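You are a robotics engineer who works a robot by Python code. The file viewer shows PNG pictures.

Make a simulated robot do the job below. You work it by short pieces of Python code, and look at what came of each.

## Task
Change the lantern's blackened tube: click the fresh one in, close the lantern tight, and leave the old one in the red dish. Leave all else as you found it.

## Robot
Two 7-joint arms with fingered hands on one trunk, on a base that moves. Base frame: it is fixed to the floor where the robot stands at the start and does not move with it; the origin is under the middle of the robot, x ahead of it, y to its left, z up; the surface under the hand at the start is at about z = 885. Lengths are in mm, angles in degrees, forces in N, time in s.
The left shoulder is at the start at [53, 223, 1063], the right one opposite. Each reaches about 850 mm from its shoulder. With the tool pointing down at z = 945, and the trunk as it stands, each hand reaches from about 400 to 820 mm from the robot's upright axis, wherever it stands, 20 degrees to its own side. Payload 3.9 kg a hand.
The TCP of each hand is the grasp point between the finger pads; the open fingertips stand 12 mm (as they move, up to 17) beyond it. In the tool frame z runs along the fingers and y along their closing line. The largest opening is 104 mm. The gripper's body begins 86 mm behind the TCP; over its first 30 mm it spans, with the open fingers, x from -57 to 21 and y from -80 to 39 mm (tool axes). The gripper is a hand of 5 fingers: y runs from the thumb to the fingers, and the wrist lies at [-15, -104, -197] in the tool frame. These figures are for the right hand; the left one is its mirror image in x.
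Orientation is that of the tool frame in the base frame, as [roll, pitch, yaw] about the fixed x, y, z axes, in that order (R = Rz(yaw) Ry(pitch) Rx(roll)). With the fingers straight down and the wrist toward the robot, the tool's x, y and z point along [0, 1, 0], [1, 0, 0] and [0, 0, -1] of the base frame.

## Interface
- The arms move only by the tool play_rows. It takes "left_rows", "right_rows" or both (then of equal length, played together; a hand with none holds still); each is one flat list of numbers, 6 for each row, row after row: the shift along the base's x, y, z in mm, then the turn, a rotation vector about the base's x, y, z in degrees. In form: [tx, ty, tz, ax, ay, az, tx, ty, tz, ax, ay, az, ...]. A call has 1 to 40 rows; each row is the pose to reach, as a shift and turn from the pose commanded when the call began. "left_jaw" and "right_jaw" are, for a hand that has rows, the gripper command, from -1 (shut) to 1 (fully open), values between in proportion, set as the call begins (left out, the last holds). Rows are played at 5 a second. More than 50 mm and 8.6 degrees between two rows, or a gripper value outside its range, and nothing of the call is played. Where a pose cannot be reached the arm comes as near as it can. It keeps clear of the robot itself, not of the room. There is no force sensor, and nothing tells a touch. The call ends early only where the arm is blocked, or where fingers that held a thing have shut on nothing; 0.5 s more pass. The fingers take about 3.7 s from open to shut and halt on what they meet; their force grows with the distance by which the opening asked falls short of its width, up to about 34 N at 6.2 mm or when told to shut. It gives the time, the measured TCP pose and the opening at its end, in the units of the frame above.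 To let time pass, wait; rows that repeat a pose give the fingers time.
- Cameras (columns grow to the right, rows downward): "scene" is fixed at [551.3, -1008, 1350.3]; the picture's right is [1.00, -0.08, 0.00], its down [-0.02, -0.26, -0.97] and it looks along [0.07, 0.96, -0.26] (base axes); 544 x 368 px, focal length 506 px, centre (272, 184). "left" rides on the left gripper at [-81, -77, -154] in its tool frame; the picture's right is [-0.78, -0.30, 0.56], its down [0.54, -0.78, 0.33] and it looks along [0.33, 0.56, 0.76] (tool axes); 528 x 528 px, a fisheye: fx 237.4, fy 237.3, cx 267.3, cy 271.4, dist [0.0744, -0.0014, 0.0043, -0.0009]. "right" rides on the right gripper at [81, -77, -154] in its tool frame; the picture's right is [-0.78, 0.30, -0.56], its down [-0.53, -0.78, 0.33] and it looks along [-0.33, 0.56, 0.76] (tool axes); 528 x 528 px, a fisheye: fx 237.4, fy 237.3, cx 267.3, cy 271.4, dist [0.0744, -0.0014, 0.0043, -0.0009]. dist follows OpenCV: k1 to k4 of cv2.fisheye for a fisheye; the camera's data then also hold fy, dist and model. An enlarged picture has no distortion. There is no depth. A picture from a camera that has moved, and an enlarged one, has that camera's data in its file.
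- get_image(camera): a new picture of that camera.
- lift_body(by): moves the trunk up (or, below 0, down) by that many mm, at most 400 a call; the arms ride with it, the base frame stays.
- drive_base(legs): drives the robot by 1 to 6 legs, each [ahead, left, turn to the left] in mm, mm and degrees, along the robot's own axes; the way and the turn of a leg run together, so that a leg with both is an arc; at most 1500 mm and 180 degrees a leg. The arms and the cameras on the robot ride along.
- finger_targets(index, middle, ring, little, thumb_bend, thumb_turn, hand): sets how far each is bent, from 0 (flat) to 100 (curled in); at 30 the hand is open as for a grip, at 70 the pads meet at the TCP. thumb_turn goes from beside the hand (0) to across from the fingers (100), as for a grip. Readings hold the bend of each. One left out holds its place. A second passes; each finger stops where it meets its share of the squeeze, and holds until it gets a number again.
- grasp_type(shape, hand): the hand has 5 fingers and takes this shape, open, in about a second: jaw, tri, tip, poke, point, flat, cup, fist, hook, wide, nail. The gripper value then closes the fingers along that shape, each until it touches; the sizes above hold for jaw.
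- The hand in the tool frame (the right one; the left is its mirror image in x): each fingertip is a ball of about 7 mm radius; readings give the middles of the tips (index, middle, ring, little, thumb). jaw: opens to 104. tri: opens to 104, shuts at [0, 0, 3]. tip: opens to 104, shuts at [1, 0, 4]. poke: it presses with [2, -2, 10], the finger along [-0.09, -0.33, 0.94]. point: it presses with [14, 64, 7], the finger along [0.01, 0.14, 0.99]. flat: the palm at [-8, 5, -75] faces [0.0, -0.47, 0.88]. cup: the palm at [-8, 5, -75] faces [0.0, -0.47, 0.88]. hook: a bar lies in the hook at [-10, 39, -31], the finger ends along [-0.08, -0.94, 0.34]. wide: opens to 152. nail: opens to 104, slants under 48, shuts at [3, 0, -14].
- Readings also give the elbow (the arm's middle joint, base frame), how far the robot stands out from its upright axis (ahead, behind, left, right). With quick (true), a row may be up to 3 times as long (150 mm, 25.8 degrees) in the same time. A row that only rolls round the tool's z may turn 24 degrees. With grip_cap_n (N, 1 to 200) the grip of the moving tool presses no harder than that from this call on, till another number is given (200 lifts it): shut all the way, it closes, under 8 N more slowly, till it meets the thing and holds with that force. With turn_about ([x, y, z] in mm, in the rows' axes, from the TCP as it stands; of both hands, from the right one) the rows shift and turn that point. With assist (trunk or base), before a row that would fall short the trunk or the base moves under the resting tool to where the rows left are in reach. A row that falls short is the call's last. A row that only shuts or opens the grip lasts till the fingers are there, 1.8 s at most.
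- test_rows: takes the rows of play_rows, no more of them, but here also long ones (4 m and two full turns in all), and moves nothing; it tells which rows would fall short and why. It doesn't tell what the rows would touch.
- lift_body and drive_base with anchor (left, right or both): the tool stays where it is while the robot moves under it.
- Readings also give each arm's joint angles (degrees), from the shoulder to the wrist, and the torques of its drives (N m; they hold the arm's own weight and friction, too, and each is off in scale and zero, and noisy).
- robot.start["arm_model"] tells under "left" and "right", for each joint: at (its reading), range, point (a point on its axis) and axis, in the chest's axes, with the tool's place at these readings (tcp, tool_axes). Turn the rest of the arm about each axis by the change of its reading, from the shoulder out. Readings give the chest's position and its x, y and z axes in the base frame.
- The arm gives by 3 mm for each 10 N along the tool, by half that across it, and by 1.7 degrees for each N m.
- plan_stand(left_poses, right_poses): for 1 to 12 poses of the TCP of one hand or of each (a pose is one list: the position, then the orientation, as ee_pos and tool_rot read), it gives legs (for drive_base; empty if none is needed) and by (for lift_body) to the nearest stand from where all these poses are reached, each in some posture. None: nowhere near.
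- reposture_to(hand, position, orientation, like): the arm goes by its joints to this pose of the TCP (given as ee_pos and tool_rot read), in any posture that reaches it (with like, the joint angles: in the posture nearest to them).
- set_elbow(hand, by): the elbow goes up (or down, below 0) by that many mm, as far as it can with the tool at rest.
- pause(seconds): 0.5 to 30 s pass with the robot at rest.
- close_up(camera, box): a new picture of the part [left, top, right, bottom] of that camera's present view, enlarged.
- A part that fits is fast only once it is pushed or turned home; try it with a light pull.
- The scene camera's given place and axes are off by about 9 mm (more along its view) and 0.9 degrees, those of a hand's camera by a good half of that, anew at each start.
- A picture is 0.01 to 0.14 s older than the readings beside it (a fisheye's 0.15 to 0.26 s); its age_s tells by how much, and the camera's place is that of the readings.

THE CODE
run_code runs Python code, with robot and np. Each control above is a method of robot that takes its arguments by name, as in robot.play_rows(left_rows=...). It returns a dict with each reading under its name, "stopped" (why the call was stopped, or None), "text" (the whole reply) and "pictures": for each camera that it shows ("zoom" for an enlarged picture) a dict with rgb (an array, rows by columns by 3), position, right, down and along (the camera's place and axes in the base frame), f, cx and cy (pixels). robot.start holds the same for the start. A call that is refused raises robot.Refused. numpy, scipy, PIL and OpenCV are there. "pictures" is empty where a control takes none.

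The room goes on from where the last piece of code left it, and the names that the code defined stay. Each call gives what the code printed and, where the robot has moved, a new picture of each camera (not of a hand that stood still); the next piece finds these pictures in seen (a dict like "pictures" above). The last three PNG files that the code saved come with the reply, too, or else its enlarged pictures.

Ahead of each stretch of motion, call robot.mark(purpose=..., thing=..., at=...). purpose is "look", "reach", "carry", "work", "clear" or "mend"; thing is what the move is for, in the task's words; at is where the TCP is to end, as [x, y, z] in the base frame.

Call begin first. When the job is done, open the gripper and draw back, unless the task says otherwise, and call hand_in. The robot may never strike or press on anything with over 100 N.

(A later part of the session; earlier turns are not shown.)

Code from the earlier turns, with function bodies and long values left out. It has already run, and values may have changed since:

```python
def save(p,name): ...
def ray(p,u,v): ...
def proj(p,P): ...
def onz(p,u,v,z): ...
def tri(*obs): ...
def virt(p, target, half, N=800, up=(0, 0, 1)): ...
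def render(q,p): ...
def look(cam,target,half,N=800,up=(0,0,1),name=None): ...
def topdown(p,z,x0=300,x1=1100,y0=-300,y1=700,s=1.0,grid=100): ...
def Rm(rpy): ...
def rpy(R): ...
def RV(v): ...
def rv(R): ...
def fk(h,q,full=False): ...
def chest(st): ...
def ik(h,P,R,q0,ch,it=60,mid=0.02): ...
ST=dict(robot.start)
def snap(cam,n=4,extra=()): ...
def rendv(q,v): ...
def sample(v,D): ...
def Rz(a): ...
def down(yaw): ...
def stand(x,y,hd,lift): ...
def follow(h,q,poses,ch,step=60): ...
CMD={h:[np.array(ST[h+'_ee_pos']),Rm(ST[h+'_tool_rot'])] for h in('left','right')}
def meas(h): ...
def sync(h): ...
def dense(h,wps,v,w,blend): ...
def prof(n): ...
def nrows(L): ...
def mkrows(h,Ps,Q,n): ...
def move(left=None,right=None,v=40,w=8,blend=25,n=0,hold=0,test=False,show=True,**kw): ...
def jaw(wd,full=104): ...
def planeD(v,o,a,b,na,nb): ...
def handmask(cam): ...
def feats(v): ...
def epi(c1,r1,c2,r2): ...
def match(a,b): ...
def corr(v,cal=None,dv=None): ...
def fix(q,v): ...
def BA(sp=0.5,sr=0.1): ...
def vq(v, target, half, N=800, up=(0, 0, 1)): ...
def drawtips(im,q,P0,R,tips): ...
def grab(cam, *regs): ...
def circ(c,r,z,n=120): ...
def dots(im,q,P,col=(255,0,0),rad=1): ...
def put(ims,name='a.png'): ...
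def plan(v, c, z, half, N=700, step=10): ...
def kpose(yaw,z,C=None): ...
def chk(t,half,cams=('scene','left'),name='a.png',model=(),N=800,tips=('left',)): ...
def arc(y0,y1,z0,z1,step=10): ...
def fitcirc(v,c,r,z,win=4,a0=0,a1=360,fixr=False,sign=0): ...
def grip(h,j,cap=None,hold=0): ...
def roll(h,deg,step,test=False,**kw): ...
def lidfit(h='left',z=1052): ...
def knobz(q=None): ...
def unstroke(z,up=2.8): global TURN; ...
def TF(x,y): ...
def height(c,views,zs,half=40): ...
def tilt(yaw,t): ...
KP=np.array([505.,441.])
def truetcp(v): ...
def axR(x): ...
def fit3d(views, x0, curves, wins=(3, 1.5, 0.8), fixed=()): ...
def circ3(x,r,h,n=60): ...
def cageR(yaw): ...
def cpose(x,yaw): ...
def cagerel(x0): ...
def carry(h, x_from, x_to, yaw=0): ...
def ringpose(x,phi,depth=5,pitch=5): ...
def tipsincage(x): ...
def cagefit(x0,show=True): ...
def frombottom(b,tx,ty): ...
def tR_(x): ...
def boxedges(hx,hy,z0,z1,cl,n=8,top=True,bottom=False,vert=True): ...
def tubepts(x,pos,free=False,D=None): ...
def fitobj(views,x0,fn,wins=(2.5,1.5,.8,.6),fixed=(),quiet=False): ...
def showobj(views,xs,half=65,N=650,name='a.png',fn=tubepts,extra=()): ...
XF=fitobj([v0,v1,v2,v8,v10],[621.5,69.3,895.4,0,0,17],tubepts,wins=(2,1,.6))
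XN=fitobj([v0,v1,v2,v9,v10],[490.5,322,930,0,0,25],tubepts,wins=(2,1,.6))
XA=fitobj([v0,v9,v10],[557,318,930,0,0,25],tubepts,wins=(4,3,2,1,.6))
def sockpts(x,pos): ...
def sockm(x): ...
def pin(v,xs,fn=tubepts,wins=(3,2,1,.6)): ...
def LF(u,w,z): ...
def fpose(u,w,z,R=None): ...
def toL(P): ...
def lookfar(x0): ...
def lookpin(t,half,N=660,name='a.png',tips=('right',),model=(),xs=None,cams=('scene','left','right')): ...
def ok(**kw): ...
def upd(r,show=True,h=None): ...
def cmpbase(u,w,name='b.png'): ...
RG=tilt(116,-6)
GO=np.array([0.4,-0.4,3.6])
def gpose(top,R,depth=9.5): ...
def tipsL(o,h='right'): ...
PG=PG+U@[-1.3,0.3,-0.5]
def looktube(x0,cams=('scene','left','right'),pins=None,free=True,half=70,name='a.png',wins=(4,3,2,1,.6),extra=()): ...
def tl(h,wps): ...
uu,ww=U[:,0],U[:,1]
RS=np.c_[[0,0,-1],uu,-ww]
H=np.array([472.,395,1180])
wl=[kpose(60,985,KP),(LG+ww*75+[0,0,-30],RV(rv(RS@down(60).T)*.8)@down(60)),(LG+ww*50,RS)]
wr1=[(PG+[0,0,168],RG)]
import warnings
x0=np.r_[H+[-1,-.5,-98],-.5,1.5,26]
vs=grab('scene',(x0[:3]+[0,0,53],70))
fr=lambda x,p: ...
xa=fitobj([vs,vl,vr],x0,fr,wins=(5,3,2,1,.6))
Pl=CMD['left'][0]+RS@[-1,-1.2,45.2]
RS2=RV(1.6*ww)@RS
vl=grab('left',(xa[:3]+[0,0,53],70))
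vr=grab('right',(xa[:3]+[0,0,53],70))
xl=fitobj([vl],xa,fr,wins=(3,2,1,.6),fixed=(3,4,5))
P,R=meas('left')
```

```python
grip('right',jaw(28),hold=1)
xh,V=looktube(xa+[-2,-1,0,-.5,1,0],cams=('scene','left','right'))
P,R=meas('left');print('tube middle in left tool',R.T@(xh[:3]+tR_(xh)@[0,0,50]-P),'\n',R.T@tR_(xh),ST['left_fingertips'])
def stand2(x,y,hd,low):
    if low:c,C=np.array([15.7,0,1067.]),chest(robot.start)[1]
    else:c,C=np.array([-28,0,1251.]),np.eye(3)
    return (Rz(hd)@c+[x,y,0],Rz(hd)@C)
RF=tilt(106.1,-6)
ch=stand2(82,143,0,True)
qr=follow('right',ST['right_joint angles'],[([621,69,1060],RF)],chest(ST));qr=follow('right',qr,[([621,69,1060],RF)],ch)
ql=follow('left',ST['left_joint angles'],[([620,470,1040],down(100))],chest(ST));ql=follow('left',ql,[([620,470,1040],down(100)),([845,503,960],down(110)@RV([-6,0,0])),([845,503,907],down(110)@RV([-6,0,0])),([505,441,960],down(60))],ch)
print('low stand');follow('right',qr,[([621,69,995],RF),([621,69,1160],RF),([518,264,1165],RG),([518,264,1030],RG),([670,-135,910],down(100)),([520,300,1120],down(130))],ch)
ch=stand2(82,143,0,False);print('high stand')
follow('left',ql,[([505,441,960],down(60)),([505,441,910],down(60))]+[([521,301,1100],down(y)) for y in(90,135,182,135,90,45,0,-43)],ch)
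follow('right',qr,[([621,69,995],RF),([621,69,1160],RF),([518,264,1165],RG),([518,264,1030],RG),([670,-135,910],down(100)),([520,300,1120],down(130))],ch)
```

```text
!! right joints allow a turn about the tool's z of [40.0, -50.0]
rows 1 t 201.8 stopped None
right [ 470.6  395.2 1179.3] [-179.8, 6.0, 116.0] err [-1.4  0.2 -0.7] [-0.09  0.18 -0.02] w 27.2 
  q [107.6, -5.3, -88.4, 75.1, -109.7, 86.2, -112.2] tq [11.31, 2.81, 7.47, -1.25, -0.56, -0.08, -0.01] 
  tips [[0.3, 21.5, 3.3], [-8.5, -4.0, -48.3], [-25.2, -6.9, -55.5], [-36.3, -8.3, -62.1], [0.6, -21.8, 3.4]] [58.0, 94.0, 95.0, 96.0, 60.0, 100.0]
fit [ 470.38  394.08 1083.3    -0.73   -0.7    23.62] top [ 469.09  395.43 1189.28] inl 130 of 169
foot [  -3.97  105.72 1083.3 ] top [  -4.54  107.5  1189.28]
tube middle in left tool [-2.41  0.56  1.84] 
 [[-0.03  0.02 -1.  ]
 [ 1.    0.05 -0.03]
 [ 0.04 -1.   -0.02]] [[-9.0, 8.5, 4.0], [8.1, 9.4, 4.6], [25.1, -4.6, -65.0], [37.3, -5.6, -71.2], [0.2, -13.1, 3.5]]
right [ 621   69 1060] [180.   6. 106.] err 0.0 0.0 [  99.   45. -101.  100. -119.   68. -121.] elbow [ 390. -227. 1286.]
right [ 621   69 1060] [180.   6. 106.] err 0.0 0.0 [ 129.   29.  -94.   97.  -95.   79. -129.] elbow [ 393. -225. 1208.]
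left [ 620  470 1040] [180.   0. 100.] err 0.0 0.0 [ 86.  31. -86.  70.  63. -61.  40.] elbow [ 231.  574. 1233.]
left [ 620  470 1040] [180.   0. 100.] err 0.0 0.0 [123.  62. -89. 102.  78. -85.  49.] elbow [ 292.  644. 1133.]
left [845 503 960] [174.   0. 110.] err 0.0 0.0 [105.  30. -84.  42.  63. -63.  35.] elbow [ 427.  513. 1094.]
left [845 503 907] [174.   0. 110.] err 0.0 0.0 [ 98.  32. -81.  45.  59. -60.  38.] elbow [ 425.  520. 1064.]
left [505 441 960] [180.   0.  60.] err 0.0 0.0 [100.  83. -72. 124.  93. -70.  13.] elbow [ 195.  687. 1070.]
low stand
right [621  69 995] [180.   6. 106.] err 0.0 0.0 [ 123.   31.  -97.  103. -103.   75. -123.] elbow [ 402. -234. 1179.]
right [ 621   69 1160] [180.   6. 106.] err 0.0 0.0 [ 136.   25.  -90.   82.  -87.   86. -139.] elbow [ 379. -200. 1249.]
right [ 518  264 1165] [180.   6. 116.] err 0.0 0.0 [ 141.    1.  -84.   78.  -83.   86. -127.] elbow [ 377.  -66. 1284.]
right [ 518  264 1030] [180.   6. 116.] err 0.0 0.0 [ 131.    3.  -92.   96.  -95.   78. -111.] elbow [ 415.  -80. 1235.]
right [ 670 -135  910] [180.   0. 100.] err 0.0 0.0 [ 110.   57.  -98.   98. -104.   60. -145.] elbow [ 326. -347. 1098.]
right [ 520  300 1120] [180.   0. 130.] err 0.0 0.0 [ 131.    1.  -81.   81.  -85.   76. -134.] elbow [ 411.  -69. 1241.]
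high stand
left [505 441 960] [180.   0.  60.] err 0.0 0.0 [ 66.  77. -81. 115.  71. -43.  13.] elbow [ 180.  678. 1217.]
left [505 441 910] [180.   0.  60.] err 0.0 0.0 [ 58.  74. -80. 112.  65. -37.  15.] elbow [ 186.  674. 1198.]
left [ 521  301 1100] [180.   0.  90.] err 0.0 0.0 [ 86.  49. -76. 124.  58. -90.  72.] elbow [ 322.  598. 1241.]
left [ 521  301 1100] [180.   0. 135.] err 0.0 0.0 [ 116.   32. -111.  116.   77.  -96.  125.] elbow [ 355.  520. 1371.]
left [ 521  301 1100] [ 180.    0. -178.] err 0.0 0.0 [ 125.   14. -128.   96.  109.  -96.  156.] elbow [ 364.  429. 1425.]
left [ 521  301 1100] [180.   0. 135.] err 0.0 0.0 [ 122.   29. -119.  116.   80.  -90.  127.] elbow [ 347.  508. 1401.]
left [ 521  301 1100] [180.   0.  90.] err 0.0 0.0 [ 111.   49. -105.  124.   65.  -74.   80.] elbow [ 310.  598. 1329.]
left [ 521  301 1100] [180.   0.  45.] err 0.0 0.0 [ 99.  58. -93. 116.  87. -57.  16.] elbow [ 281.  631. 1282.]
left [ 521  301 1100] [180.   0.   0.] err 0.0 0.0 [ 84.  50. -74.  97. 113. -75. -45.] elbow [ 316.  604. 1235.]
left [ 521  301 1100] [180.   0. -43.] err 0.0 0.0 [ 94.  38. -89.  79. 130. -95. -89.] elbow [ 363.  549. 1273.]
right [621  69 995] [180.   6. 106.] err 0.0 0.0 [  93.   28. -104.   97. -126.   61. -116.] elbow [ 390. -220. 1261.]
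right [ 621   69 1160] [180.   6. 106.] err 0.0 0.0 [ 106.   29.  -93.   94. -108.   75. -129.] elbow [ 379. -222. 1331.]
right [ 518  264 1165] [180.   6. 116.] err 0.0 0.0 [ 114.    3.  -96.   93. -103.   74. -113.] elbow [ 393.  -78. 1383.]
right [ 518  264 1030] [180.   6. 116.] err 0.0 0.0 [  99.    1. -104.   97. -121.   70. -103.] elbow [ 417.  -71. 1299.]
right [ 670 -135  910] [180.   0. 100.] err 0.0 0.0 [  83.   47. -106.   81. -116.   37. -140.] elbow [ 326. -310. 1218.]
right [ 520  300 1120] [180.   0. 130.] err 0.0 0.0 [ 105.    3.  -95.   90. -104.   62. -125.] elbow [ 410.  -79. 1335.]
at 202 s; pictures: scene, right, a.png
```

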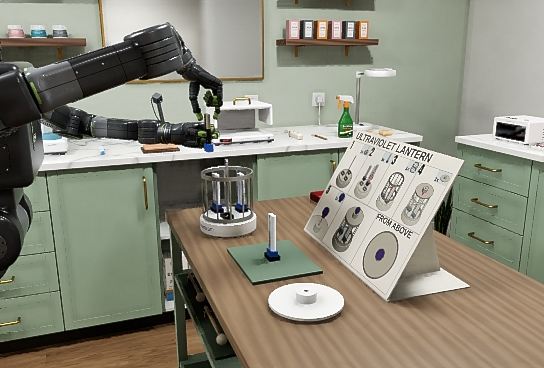

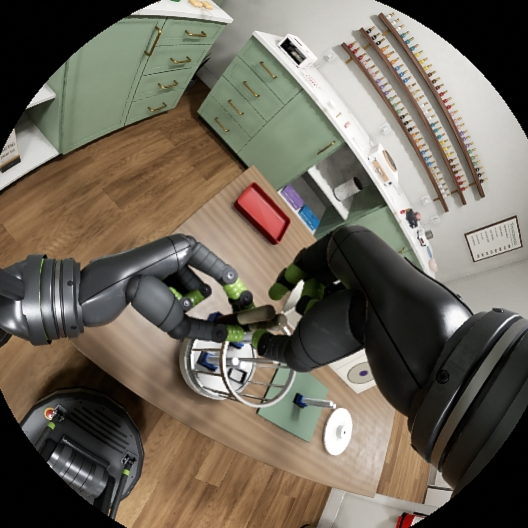

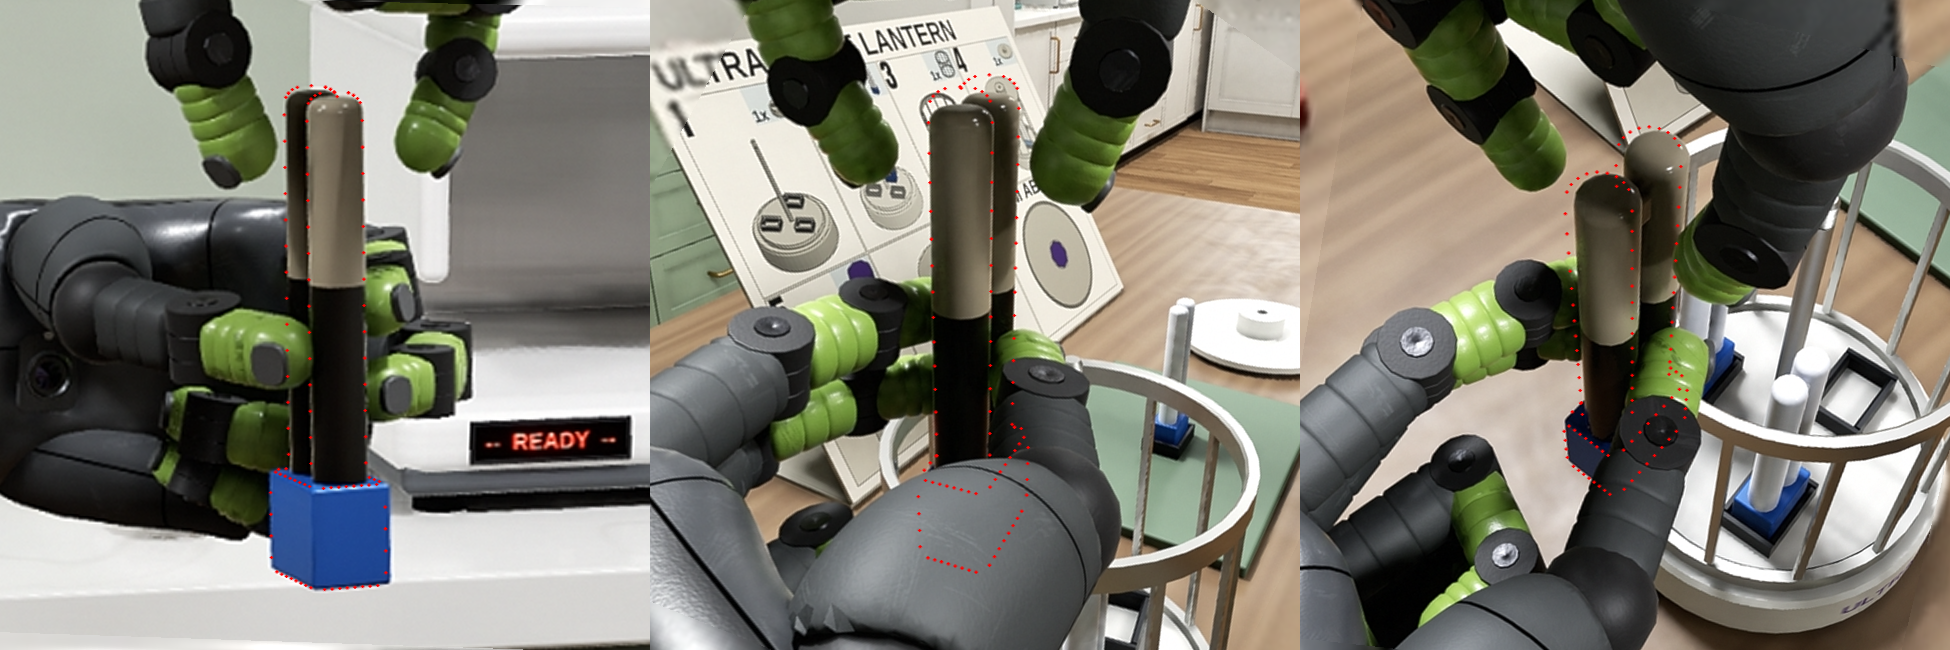

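```python
from PIL import Image
ims=[robot.get_image(camera=c)['pictures'][c]['rgb'] for c in ['scene','left','right']]
W=Image.new('RGB',(544*2+528*2,736))
W.paste(Image.fromarray(ims[0]).resize((1088,736)),(0,0)); W.paste(Image.fromarray(ims[1]),(1088,0)); W.paste(Image.fromarray(ims[2]),(1616,0))
W.save('a.png')
import dis
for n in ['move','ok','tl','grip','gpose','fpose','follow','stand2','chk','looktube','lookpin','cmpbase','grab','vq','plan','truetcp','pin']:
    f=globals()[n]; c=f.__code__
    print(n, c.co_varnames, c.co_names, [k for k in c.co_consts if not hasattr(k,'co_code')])
```

```text
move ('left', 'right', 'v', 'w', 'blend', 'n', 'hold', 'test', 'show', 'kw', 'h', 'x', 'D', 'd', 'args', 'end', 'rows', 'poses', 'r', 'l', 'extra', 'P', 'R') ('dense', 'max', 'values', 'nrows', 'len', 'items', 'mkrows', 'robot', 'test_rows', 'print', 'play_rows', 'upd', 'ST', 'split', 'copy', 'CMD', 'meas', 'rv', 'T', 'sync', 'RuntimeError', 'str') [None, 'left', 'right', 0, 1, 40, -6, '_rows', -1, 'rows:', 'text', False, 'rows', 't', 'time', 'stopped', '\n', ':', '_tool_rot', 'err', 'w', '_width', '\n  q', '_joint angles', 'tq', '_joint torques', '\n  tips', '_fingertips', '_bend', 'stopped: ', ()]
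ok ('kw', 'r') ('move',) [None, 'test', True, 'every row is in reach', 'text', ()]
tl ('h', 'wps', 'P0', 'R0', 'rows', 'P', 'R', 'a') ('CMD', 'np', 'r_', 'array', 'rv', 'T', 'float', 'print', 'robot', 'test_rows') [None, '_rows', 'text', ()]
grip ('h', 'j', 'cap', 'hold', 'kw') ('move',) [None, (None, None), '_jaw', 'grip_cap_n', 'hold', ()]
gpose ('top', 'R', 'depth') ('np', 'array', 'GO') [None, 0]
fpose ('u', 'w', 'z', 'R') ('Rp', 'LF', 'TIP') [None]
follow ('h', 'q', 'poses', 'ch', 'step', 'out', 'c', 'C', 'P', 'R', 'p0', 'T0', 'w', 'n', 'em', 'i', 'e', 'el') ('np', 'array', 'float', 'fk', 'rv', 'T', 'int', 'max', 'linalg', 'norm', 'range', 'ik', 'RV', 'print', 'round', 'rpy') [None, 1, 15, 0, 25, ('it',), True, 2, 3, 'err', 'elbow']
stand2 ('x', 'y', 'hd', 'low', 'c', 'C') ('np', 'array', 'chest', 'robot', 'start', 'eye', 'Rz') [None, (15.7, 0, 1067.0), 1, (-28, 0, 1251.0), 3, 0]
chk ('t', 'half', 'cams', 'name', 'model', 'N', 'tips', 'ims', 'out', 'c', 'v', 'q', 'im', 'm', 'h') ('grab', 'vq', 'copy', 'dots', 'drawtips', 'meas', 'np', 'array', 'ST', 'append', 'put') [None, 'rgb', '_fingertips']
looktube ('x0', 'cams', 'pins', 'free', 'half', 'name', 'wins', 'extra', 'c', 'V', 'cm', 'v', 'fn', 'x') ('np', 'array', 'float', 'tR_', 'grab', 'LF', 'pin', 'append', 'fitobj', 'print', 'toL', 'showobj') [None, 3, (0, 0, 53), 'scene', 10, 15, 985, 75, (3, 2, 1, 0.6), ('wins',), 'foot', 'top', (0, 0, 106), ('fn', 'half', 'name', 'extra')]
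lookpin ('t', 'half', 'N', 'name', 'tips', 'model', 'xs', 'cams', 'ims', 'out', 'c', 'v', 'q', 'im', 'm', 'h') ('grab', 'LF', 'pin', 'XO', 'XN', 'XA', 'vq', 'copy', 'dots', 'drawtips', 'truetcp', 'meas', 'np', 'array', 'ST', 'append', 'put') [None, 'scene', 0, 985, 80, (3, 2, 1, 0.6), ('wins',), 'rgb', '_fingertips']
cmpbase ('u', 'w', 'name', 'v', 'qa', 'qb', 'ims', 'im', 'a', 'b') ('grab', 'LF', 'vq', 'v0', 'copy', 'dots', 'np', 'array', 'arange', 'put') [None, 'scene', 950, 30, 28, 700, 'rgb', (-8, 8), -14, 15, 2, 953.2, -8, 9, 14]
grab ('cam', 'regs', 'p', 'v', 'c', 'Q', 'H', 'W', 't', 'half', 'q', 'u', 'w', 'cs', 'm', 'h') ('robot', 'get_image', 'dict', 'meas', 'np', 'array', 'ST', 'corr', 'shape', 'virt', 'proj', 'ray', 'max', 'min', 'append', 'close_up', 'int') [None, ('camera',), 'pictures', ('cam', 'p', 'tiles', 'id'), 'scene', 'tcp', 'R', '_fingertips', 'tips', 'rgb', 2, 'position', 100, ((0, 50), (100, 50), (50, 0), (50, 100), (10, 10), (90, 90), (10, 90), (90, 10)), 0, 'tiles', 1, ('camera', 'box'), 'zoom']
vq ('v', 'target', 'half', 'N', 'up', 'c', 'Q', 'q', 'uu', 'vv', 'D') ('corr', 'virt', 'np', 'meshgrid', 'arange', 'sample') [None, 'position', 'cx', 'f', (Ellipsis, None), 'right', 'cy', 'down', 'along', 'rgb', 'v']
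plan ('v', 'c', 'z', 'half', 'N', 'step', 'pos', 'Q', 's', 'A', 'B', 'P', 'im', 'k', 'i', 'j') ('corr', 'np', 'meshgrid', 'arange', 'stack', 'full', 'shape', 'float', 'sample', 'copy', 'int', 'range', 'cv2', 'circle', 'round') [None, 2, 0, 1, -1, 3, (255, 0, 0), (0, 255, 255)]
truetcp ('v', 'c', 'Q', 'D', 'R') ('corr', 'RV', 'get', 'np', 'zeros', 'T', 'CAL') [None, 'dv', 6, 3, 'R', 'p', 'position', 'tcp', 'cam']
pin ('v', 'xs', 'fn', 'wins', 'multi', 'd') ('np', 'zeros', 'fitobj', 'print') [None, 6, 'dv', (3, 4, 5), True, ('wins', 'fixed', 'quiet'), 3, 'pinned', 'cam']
at 202 s; pictures: none, as the robot has not moved
```

View /tmp

```text
4.0K	/tmp
```

```python
import os
print(os.getcwd())
put([np.array(W)],'a.png')
print(GO)
dis.dis(put)
```

```text
/workdir/runs/start0
[ 0.4 -0.4  3.6]
 18           RESUME                   0

 19           LOAD_GLOBAL              0 (Image)
              LOAD_ATTR                3 (fromarray + NULL|self)
              LOAD_GLOBAL              4 (np)
              LOAD_ATTR                7 (hstack + NULL|self)
              LOAD_FAST                0 (ims)
              CALL                     1
              CALL                     1
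              LOAD_ATTR                9 (save + NULL|self)
              LOAD_FAST                1 (name)
              CALL                     1
              POP_TOP
              RETURN_CONST             0 (None)
at 202 s; pictures: none, as the robot has not moved
```

View /workdir/runs/start0/a.png

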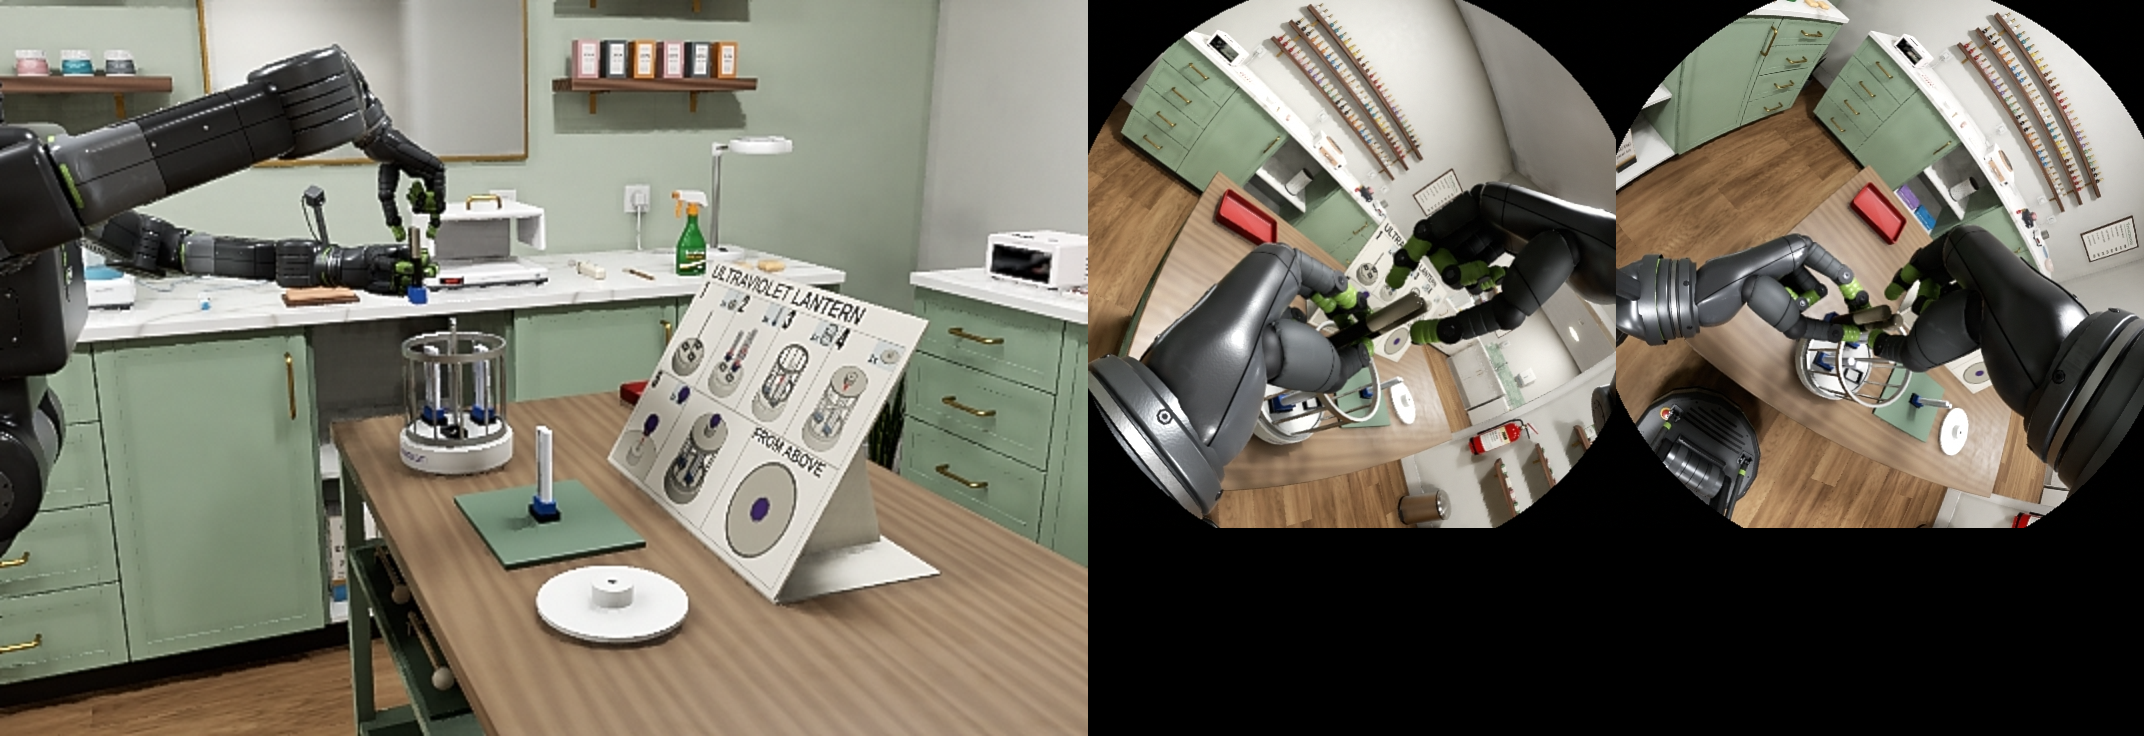

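```python
H=CMD['right'][0]
topF=XF[:3]+tR_(XF)@np.array([0,0,106]) if True else None
print(topF, gpose(topF,RF), PG)
ch=(np.array(ST['chest position']),np.array(ST['chest axes']).T)
print(stand2(82,143,0,False))
tl('right',[(H+[0,0,35],RG),(np.array([560,200,1180.]),RF),(np.array([621,69,1060.]),RF),(np.array([621,69,995.]),RF),(np.array([621,69,1170.]),RF),(np.array([517,264,1170.]),RG),(PG,RG),(np.array([517,264,1100.]),RG),
  (np.array([670,-135,960.]),down(100)),(np.array([670,-135,909.8]),down(100)),(np.array([600,100,1130]),down(115)),(np.array([520,300,1130]),down(130)),(np.array([520,300,1065.5]),down(130)),(np.array([520,300,1130]),down(130)),(np.array([505,441,1100]),down(150)),(np.array([505,441,910]),down(150))])
tl('left',[(np.array([540,470,1080.]),down(80)),(np.array([540,470,1040.]),down(60))])
```

```text
[ 621.94   69.33 1001.59] (array([622.33,  69.42, 995.71]), array([[-0.28,  0.96,  0.03],
       [ 0.96,  0.28, -0.1 ],
       [-0.1 ,  0.  , -0.99]])) [ 517.22  264.   1030.82]
(array([  54.,  143., 1251.]), array([[1., 0., 0.],
       [0., 1., 0.],
       [0., 0., 1.]]))
right hand would fall short: row 16 (row 16: the arm would meet the other arm; short by 88.0 mm and 0.0 degrees; another posture of the arm reaches the last pose; with assist the robot looks for a place from which the rows are in reach)
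right fingertips at the last pose, as now bent (base frame): [[516.0, 459.0, 905.0], [511.0, 433.0, 957.0], [523.0, 423.0, 965.0], [533.0, 416.0, 971.0], [494.0, 422.0, 906.0]]
every row is in reach
left fingertips at the last pose, as now bent (base frame): [[544.0, 455.0, 1035.0], [553.0, 471.0, 1035.0], [549.0, 492.0, 1104.0], [554.0, 503.0, 1110.0], [530.0, 474.0, 1036.0]]
at 202 s; pictures: scene
```

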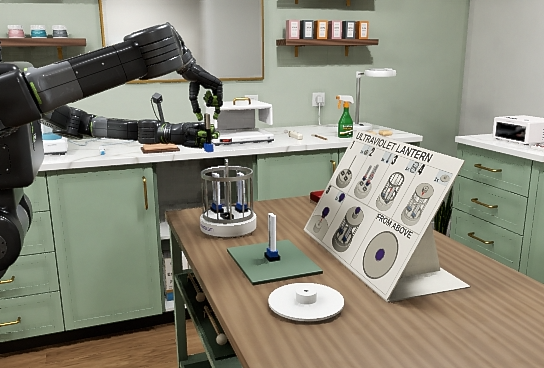

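```python
qR=ST['right_joint angles']
ps=[(np.array([520,300,1130.]),down(130)),(np.array([505,441,1100.]),down(150)),(np.array([505,441,910.]),down(150)),(np.array([505,441,1130.]),down(150)),(np.array([520,301,1130.]),down(180))]
ps+=[(np.array([520,301,1095.]),down(y)) for y in (200,220,240,250,220,180,140,100,60,40,20,0,-20)]
o=follow('right',qR,ps,ch)
print([ (j['range']) for j in robot.start['arm_model']['right']['joints']] if 'joints' in robot.start['arm_model']['right'] else robot.start['arm_model']['right'])
```

```text
right [ 520.  300. 1130.] [180.   0. 130.] err 0.0 0.0 [ 103.   19.  -93.   92. -107.   67. -126.] elbow [ 421.  -80. 1320.]
right [ 505.  441. 1100.] [180.   0. 150.] err 0.0 0.0 [  98.   -4.  -94.   63.  -96.   56. -154.] elbow [ 401.   47. 1296.]
right [505. 441. 910.] [180.   0. 150.] err 0.0 0.0 [  81.   -7. -105.   56. -108.   39. -150.] elbow [ 392.   62. 1195.]
right [ 505.  441. 1130.] [180.   0. 150.] err 0.0 0.0 [ 101.   -4.  -93.   62.  -93.   58. -155.] elbow [ 398.   48. 1313.]
right [ 520.  301. 1130.] [180.   0. 180.] err 45.5 45.5 [ 102.   23.  -94.   92.  -90.   52. -172.] elbow [ 421. -105. 1314.]
right [ 520.  301. 1095.] [-180.    0. -160.] err 87.1 87.1 [ 124.   15. -133.  102.  -90.   11. -172.] elbow [ 383.  -76. 1418.]
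right [ 520.  301. 1095.] [ 180.    0. -140.] err 23.0 23.0 [ 116.   -1. -147.   55. -164.  -69. -104.] elbow [ 388.   16. 1379.]
right [ 520.  301. 1095.] [ 180.    0. -120.] err 38.3 38.3 [ 109.   -5. -147.   40. -164.  -87. -116.] elbow [ 393.   43. 1341.]
right [ 520.  301. 1095.] [ 180.    0. -110.] err 48.4 48.4 [ 105.   -8. -147.   31. -164.  -96. -121.] elbow [ 393.   57. 1319.]
right [ 520.  301. 1095.] [ 180.    0. -140.] err 23.0 23.0 [ 116.   -1. -147.   55. -164.  -69. -104.] elbow [ 388.   16. 1379.]
right [ 520.  301. 1095.] [180.   0. 180.] err 15.6 15.6 [ 127.    5. -147.   81. -164.  -31.  -75.] elbow [ 368.  -22. 1433.]
right [ 520.  301. 1095.] [180.   0. 140.] err 0.0 16.3 [ 132.    2. -142.   92.  -65.   20. -142.] elbow [ 347.  -13. 1459.]
right [ 520.  301. 1095.] [180.   0. 100.] err 0.0 0.0 [ 125.    1. -127.   91.  -93.   56.  -85.] elbow [ 364.    3. 1429.]
right [ 520.  301. 1095.] [180.   0.  60.] err 0.0 0.0 [ 112.   -6. -113.   74.  -94.   92.  -60.] elbow [ 381.   49. 1367.]
right [ 520.  301. 1095.] [180.   0.  40.] err 0.0 0.0 [ 111.  -12. -115.   61.  -86.  100.  -50.] elbow [ 368.   84. 1354.]
right [ 520.  301. 1095.] [180.   0.  20.] err 0.0 0.0 [ 107.  -19. -118.   44.  -79.  109.  -42.] elbow [ 353.  117. 1331.]
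right [ 520.  301. 1095.] [180.   0.   0.] err 7.3 7.3 [ 104.  -23. -120.   30.  -71.  115.  -32.] elbow [ 343.  136. 1311.]
right [ 520.  301. 1095.] [180.   0. -20.] err 20.2 20.2 [ 105.  -23. -129.   26.  -54.  115.  -16.] elbow [ 344.  135. 1313.]
{'at': [120.28, 10.02, -70.16, 100.48, -102.5, 109.02, -94.29], 'range': [[-66.0, 170.0], [-23.0, 147.0], [-147.0, 147.0], [2.0, 144.0], [-164.0, 164.0], [-115.0, 115.0], [-172.0, 172.0]], 'point': [[38.7, -155.6, 0.2], [38.7, -225.1, 0.0], [122.2, -242.3, 48.9], [316.5, -263.9, 170.5], [315.2, -172.8, 208.8], [277.3, 20.9, 266.5], [316.6, 21.0, 228.1]], 'axis': [[0.0003, -1.0, -0.0019], [0.5053, 0.0018, -0.863], [0.8498, -0.1748, 0.4972], [-0.5262, -0.3359, 0.7812], [-0.1846, 0.9419, 0.2807], [-0.6966, 0.0761, -0.7134], [0.7156, 0.0024, -0.6985]], 'slides': [False, False, False, False, False, False, False], 'tcp': [410.3, 36.5, 87.4], 'tool_axes': [[-0.0008, 1.0, 0.0027], [0.9885, 0.0003, 0.1512], [0.1512, 0.0028, -0.9885]]}
at 202 s; pictures: none, as the robot has not moved
```

```python
PF,_=gpose(topF,RF); PF=PF+np.array([-1.2,-0.3,-0.5])
LH=np.array([492,450,1010.])
robot.mark(purpose='clear',thing='old blackened tube',at=[float(a) for a in H+[0,0,35]])
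move(right=[(H+[0,0,35],RG)],v=18)
kw=dict(right=[(np.array([500,330,1220.]),RG),(np.array([605,100,1130.]),RF),(PF+[0,0,70],RF),(PF+[0,0,30],RF)],
        left=[(np.array([480,440,1110.]),None),(LH,down(60))],v=40,w=7)
from scipy.spatial.transform import Rotation as Rot, Slerp
Rm=Slerp([0,1],Rot.from_matrix([CMD['left'][1],down(60)]))(0.4).as_matrix()
kw['left'][0]=(np.array([482,440,1110.]),Rm)
r=move(test=True,**kw)
```

```text
!! right joints allow a turn about the tool's z of [40.0, -40.0]
rows 2 t 202.7 stopped None
right [ 472.   395.7 1214.7] [-179.8, 6.0, 116.0] err [ 0.   0.7 -0.3] [-0.09  0.18 -0.02] w 27.2 
  q [110.7, -6.1, -86.1, 71.6, -107.1, 88.0, -115.5] tq [10.99, 3.79, 7.15, -1.45, -0.63, -0.13, -0.01] 
  tips [[0.3, 21.5, 3.3], [-8.5, -4.0, -48.3], [-25.2, -6.9, -55.5], [-36.3, -8.3, -62.1], [0.6, -21.8, 3.4]] [58.0, 93.0, 95.0, 96.0, 60.0, 100.0]
17 rows: every row is in reach
left fingertips at the last pose, as now bent (base frame): [[495.0, 436.0, 1005.0], [505.0, 451.0, 1005.0], [502.0, 471.0, 1074.0], [506.0, 483.0, 1080.0], [482.0, 454.0, 1006.0]]
right fingertips at the last pose, as now bent (base frame): [[642.0, 75.0, 1021.0], [619.0, 64.0, 1073.0], [620.0, 49.0, 1083.0], [622.0, 38.0, 1090.0], [600.0, 63.0, 1022.0]]
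at 203 s; pictures: scene, right
```

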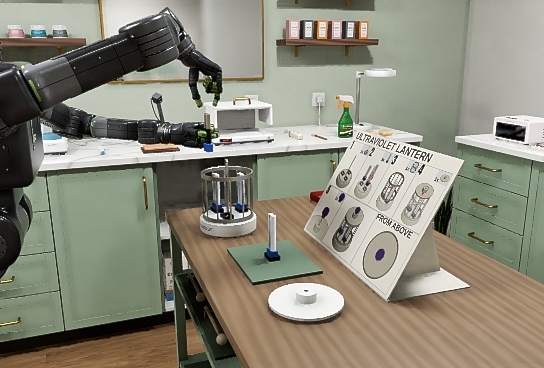

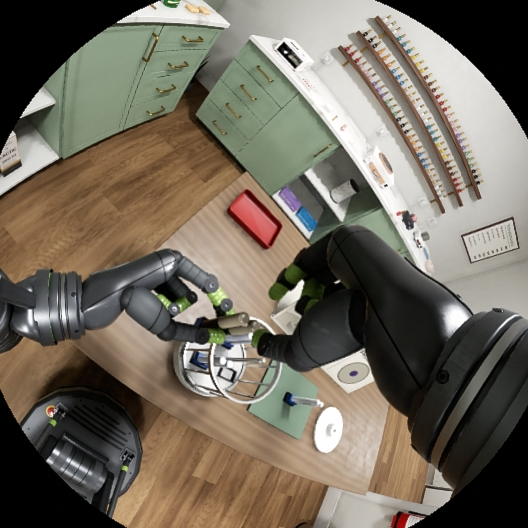

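```python
robot.mark(purpose='reach',thing='fresh tube',at=[float(a) for a in PF])
move(**kw)
xf=looktube(XF,cams=('scene','right'),free=False)
```

```text
!! left joints allow a turn about the tool's z of [150.0, -180.0]
  !! right joints allow a turn about the tool's z of [150.0, -30.0]
rows 17 t 207.2 stopped None
Traceback (most recent call last):
  File "code86", line 2, in <module>
    move(**kw)
    ~~~~^^^^^^
  File "code9", line 53, in move
    CMD[h]=[end[h][0].copy(),end[h][1].copy()];P,R=meas(h)
                                                   ~~~~^^^
  File "code9", line 4, in meas
    def meas(h): return np.array(ST[h+'_ee_pos']),Rm(ST[h+'_tool_rot'])
                                                  ~~^^^^^^^^^^^^^^^^^^^
TypeError: 'numpy.ndarray' object is not callable
at 207 s; pictures: scene, right, left
```

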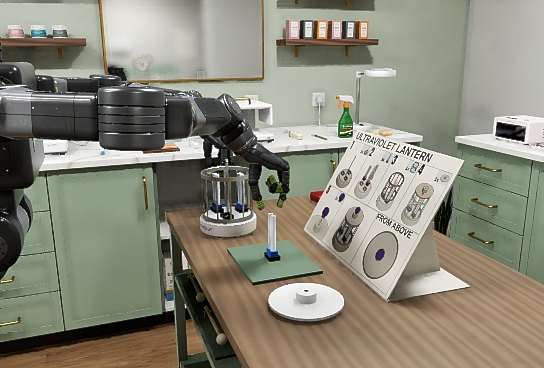

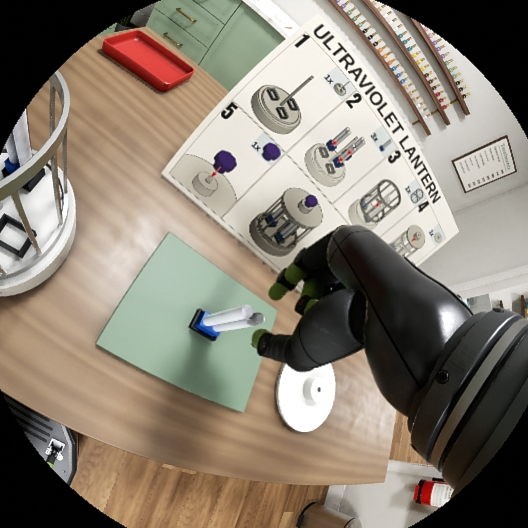

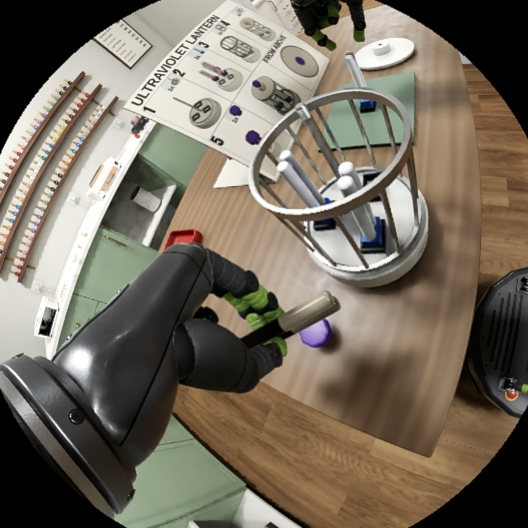

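```python
def Rm(a): return Rot.from_euler('xyz',a,degrees=True).as_matrix()
CMD['left']=[LH.copy(),down(60)]; CMD['right']=[PF+[0,0,30],RF.copy()]
for h in ('left','right'): print(h,CMD[h][0],meas(h)[0],ST[h+'_tool_rot'],ST[h+'_joint angles'],ST[h+'_width'])
# which globals do my helpers use?
import types
used=set()
def names(c):
    s=set(c.co_names)
    for k in c.co_consts:
        if hasattr(k,'co_code'): s|=names(k)
    return s
for k_,f_ in list(globals().items()):
    if isinstance(f_,types.FunctionType) and f_.__code__.co_filename.startswith('code'): used|=names(f_.__code__)
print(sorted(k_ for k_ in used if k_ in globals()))
```

```text
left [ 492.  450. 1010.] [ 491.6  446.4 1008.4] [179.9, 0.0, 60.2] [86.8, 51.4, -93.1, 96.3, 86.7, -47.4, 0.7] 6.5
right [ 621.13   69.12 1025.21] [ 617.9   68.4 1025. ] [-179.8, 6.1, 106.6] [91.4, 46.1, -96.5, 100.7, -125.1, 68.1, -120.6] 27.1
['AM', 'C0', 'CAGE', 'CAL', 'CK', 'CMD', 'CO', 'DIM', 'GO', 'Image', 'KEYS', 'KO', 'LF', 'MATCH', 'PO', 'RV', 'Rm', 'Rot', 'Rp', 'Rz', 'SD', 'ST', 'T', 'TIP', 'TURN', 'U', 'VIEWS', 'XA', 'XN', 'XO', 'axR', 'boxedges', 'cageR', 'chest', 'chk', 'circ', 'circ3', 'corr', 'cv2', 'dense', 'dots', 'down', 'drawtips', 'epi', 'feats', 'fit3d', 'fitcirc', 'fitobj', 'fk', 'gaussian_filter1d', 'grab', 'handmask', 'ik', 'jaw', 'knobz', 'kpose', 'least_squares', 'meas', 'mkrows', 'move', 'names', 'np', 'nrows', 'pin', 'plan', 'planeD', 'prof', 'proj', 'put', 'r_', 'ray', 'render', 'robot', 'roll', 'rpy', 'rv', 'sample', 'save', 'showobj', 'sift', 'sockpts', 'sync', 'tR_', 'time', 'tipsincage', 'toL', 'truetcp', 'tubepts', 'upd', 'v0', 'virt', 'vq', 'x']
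at 207 s; pictures: none, as the robot has not moved
```

```python
res_=looktube(XF,cams=('scene','right'),free=False)
print(type(res_), len(res_))
```

```text
fit [621.44  69.38 895.19  -0.05   0.36  16.48] top [ 622.12   69.48 1001.18] inl 116 of 157
foot [ -10.54 -252.34  895.19] top [  -9.89 -252.54 1001.18]
<class 'tuple'> 2
at 207 s; pictures: a.png
```

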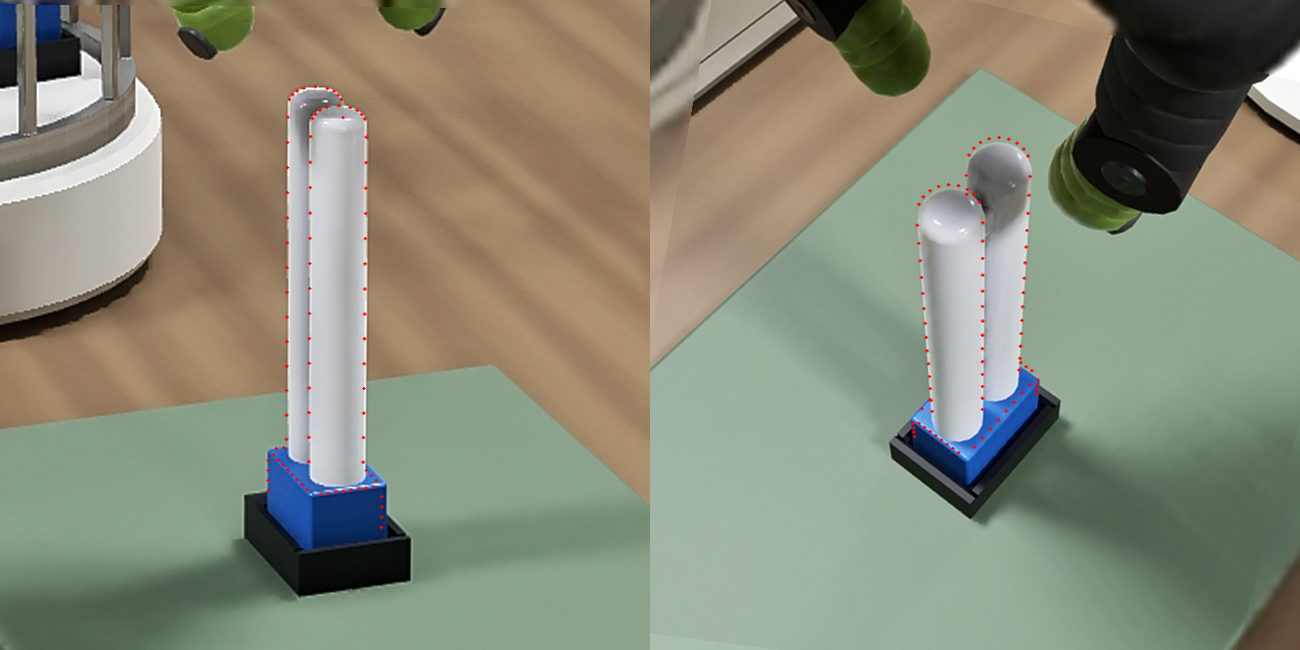

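```python
vr=grab('right',(XF[:3]+[0,0,70],80)); pin(vr,[XF]); 
tt=truetcp(vr); print(tt[0],rpy(tt[1]),CMD['right'][0])
vs=grab('scene',(XF[:3]+[0,0,120],45)); vl=grab('left',(XF[:3]+[0,0,100],70)); pin(vl,[XF])
out=[]
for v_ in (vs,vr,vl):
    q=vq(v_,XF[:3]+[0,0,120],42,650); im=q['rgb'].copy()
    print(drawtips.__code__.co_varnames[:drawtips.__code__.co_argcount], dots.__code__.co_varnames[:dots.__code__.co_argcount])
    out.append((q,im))
```

```text
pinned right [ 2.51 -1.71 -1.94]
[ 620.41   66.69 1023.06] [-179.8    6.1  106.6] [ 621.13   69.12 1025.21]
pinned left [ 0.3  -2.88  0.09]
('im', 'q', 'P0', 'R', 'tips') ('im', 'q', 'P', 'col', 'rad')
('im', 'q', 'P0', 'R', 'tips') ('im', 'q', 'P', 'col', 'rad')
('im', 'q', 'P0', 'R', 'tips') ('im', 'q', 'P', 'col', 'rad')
at 207 s; pictures: 753_zoom.png, 755_zoom.png, 757_zoom.png
```

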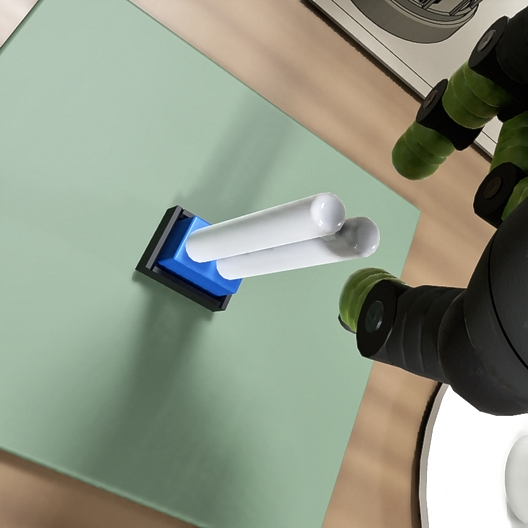

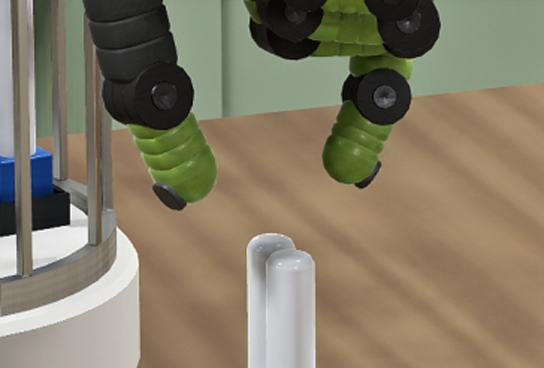

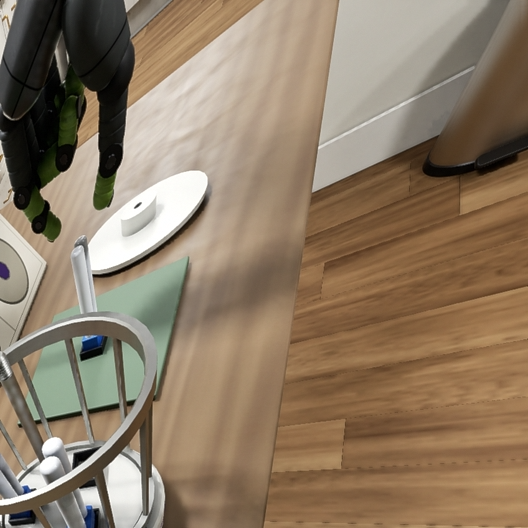

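```python
oo=[]
for q,im in out:
    im=q['rgb'].copy(); drawtips(im,q,tt[0],tt[1],np.array(ST['right_fingertips'])); oo.append(im)
put(oo)
# left camera pinned on the two seated tubes
vl2=grab('left',(LF(10,15,985),75)); pin(vl2,[XN,XA]); tl_=truetcp(vl2); print('left true',tl_[0],CMD['left'][0])
print(ST['robot x, y, heading'],ST['chest position'],ST['chest axes'])
```

```text
pinned left [-1.33 -0.22  1.  ]
left true [ 490.27  446.18 1009.4 ] [ 492.  450. 1010.]
[33.2, 136.3, 14.8] [8.0, 129.2, 1250.1] [[0.9673, 0.2536, -0.0052], [-0.2537, 0.9673, -0.0001], [0.005, 0.0014, 1.0]]
at 207 s; pictures: a.png
```

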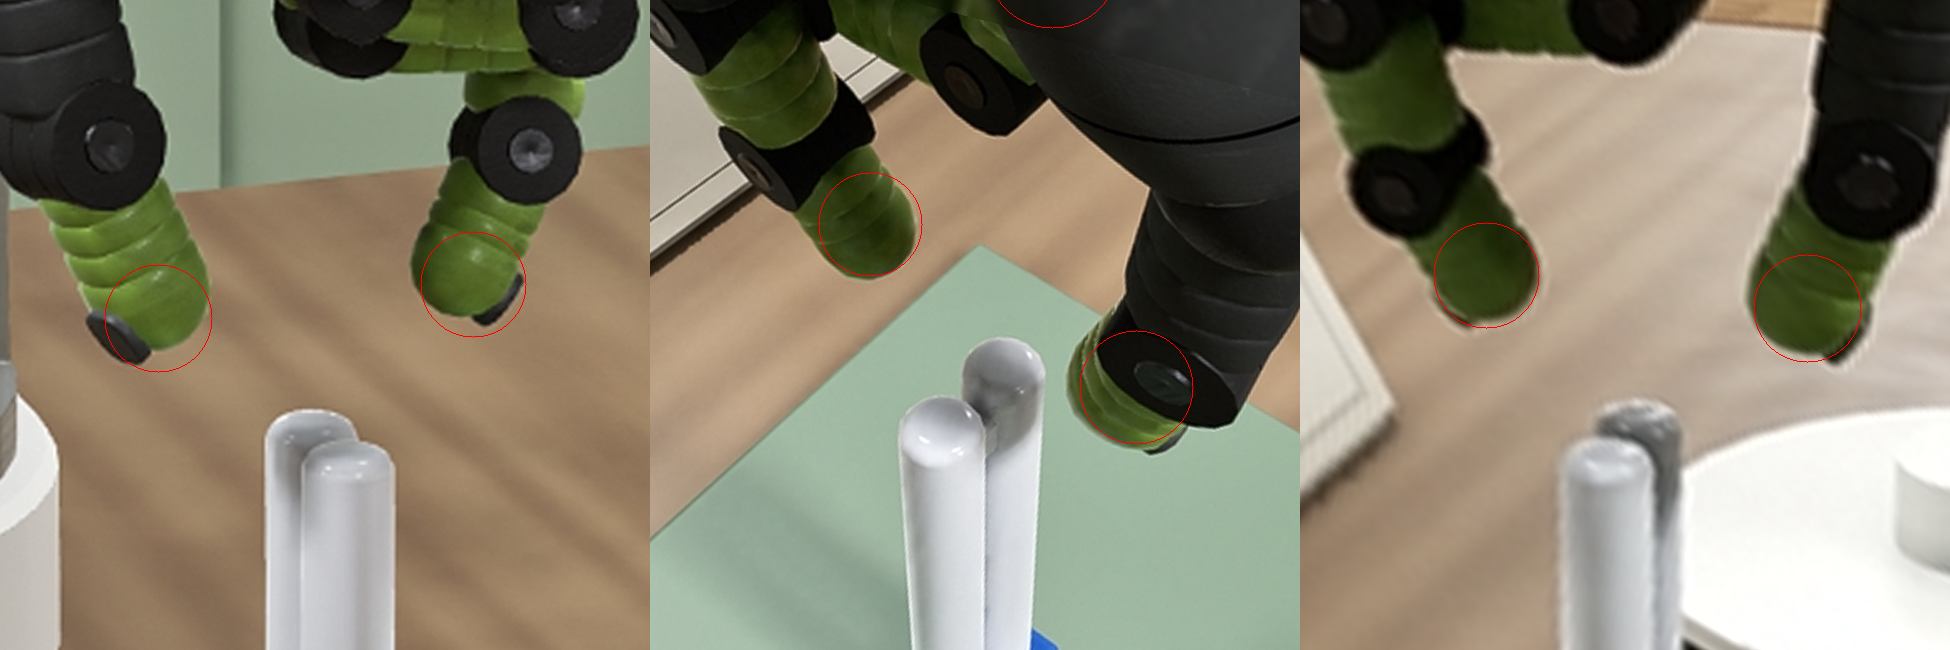

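```python
PF2=np.array([623.6,69.9,995.2])
robot.mark(purpose='reach',thing='fresh tube',at=[float(a) for a in PF2])
move(right=[(PF2+[0,0,16],RF),(PF2,RF)],v=10,blend=5)
def three(t,half,pins,N=650,name='a.png',cams=('scene','right','left'),pt=None):
    oo=[];Q=[]
    for c_ in cams:
        regs=[(t,half*1.3)]+([(pt,75)] if pt is not None else [])
        v_=grab(c_,*regs)
        if c_!='scene' and pins: pin(v_,pins)
        q=vq(v_,t,half,N); oo.append(q['rgb']); Q.append(q)
    put(oo,name); return Q
Q3=three(XF[:3]+[0,0,100],36,[XF],pt=XF[:3]+[0,0,55])
```

```text
!! right joints allow a turn about the tool's z of [140.0, -30.0]
rows 5 t 208.6 stopped None
right [623.8  69.8 995.4] [-179.8, 6.1, 106.6] err [ 0.2 -0.1  0.2] [-0.15  0.16  0.48] w 27.1 
  q [88.3, 45.1, -97.6, 98.7, -128.1, 65.3, -119.4] tq [10.75, 0.43, 8.56, 0.36, -0.52, -0.18, -0.02] 
  tips [[0.3, 21.5, 3.3], [-8.5, -4.0, -48.3], [-25.2, -6.9, -55.5], [-36.3, -8.3, -62.1], [0.6, -21.8, 3.4]] [58.0, 93.0, 95.0, 96.0, 60.0, 100.0]
pinned right [-1.4   1.81  2.76]
pinned left [-0.98 -0.38  1.08]
at 209 s; pictures: scene, right, a.png
```

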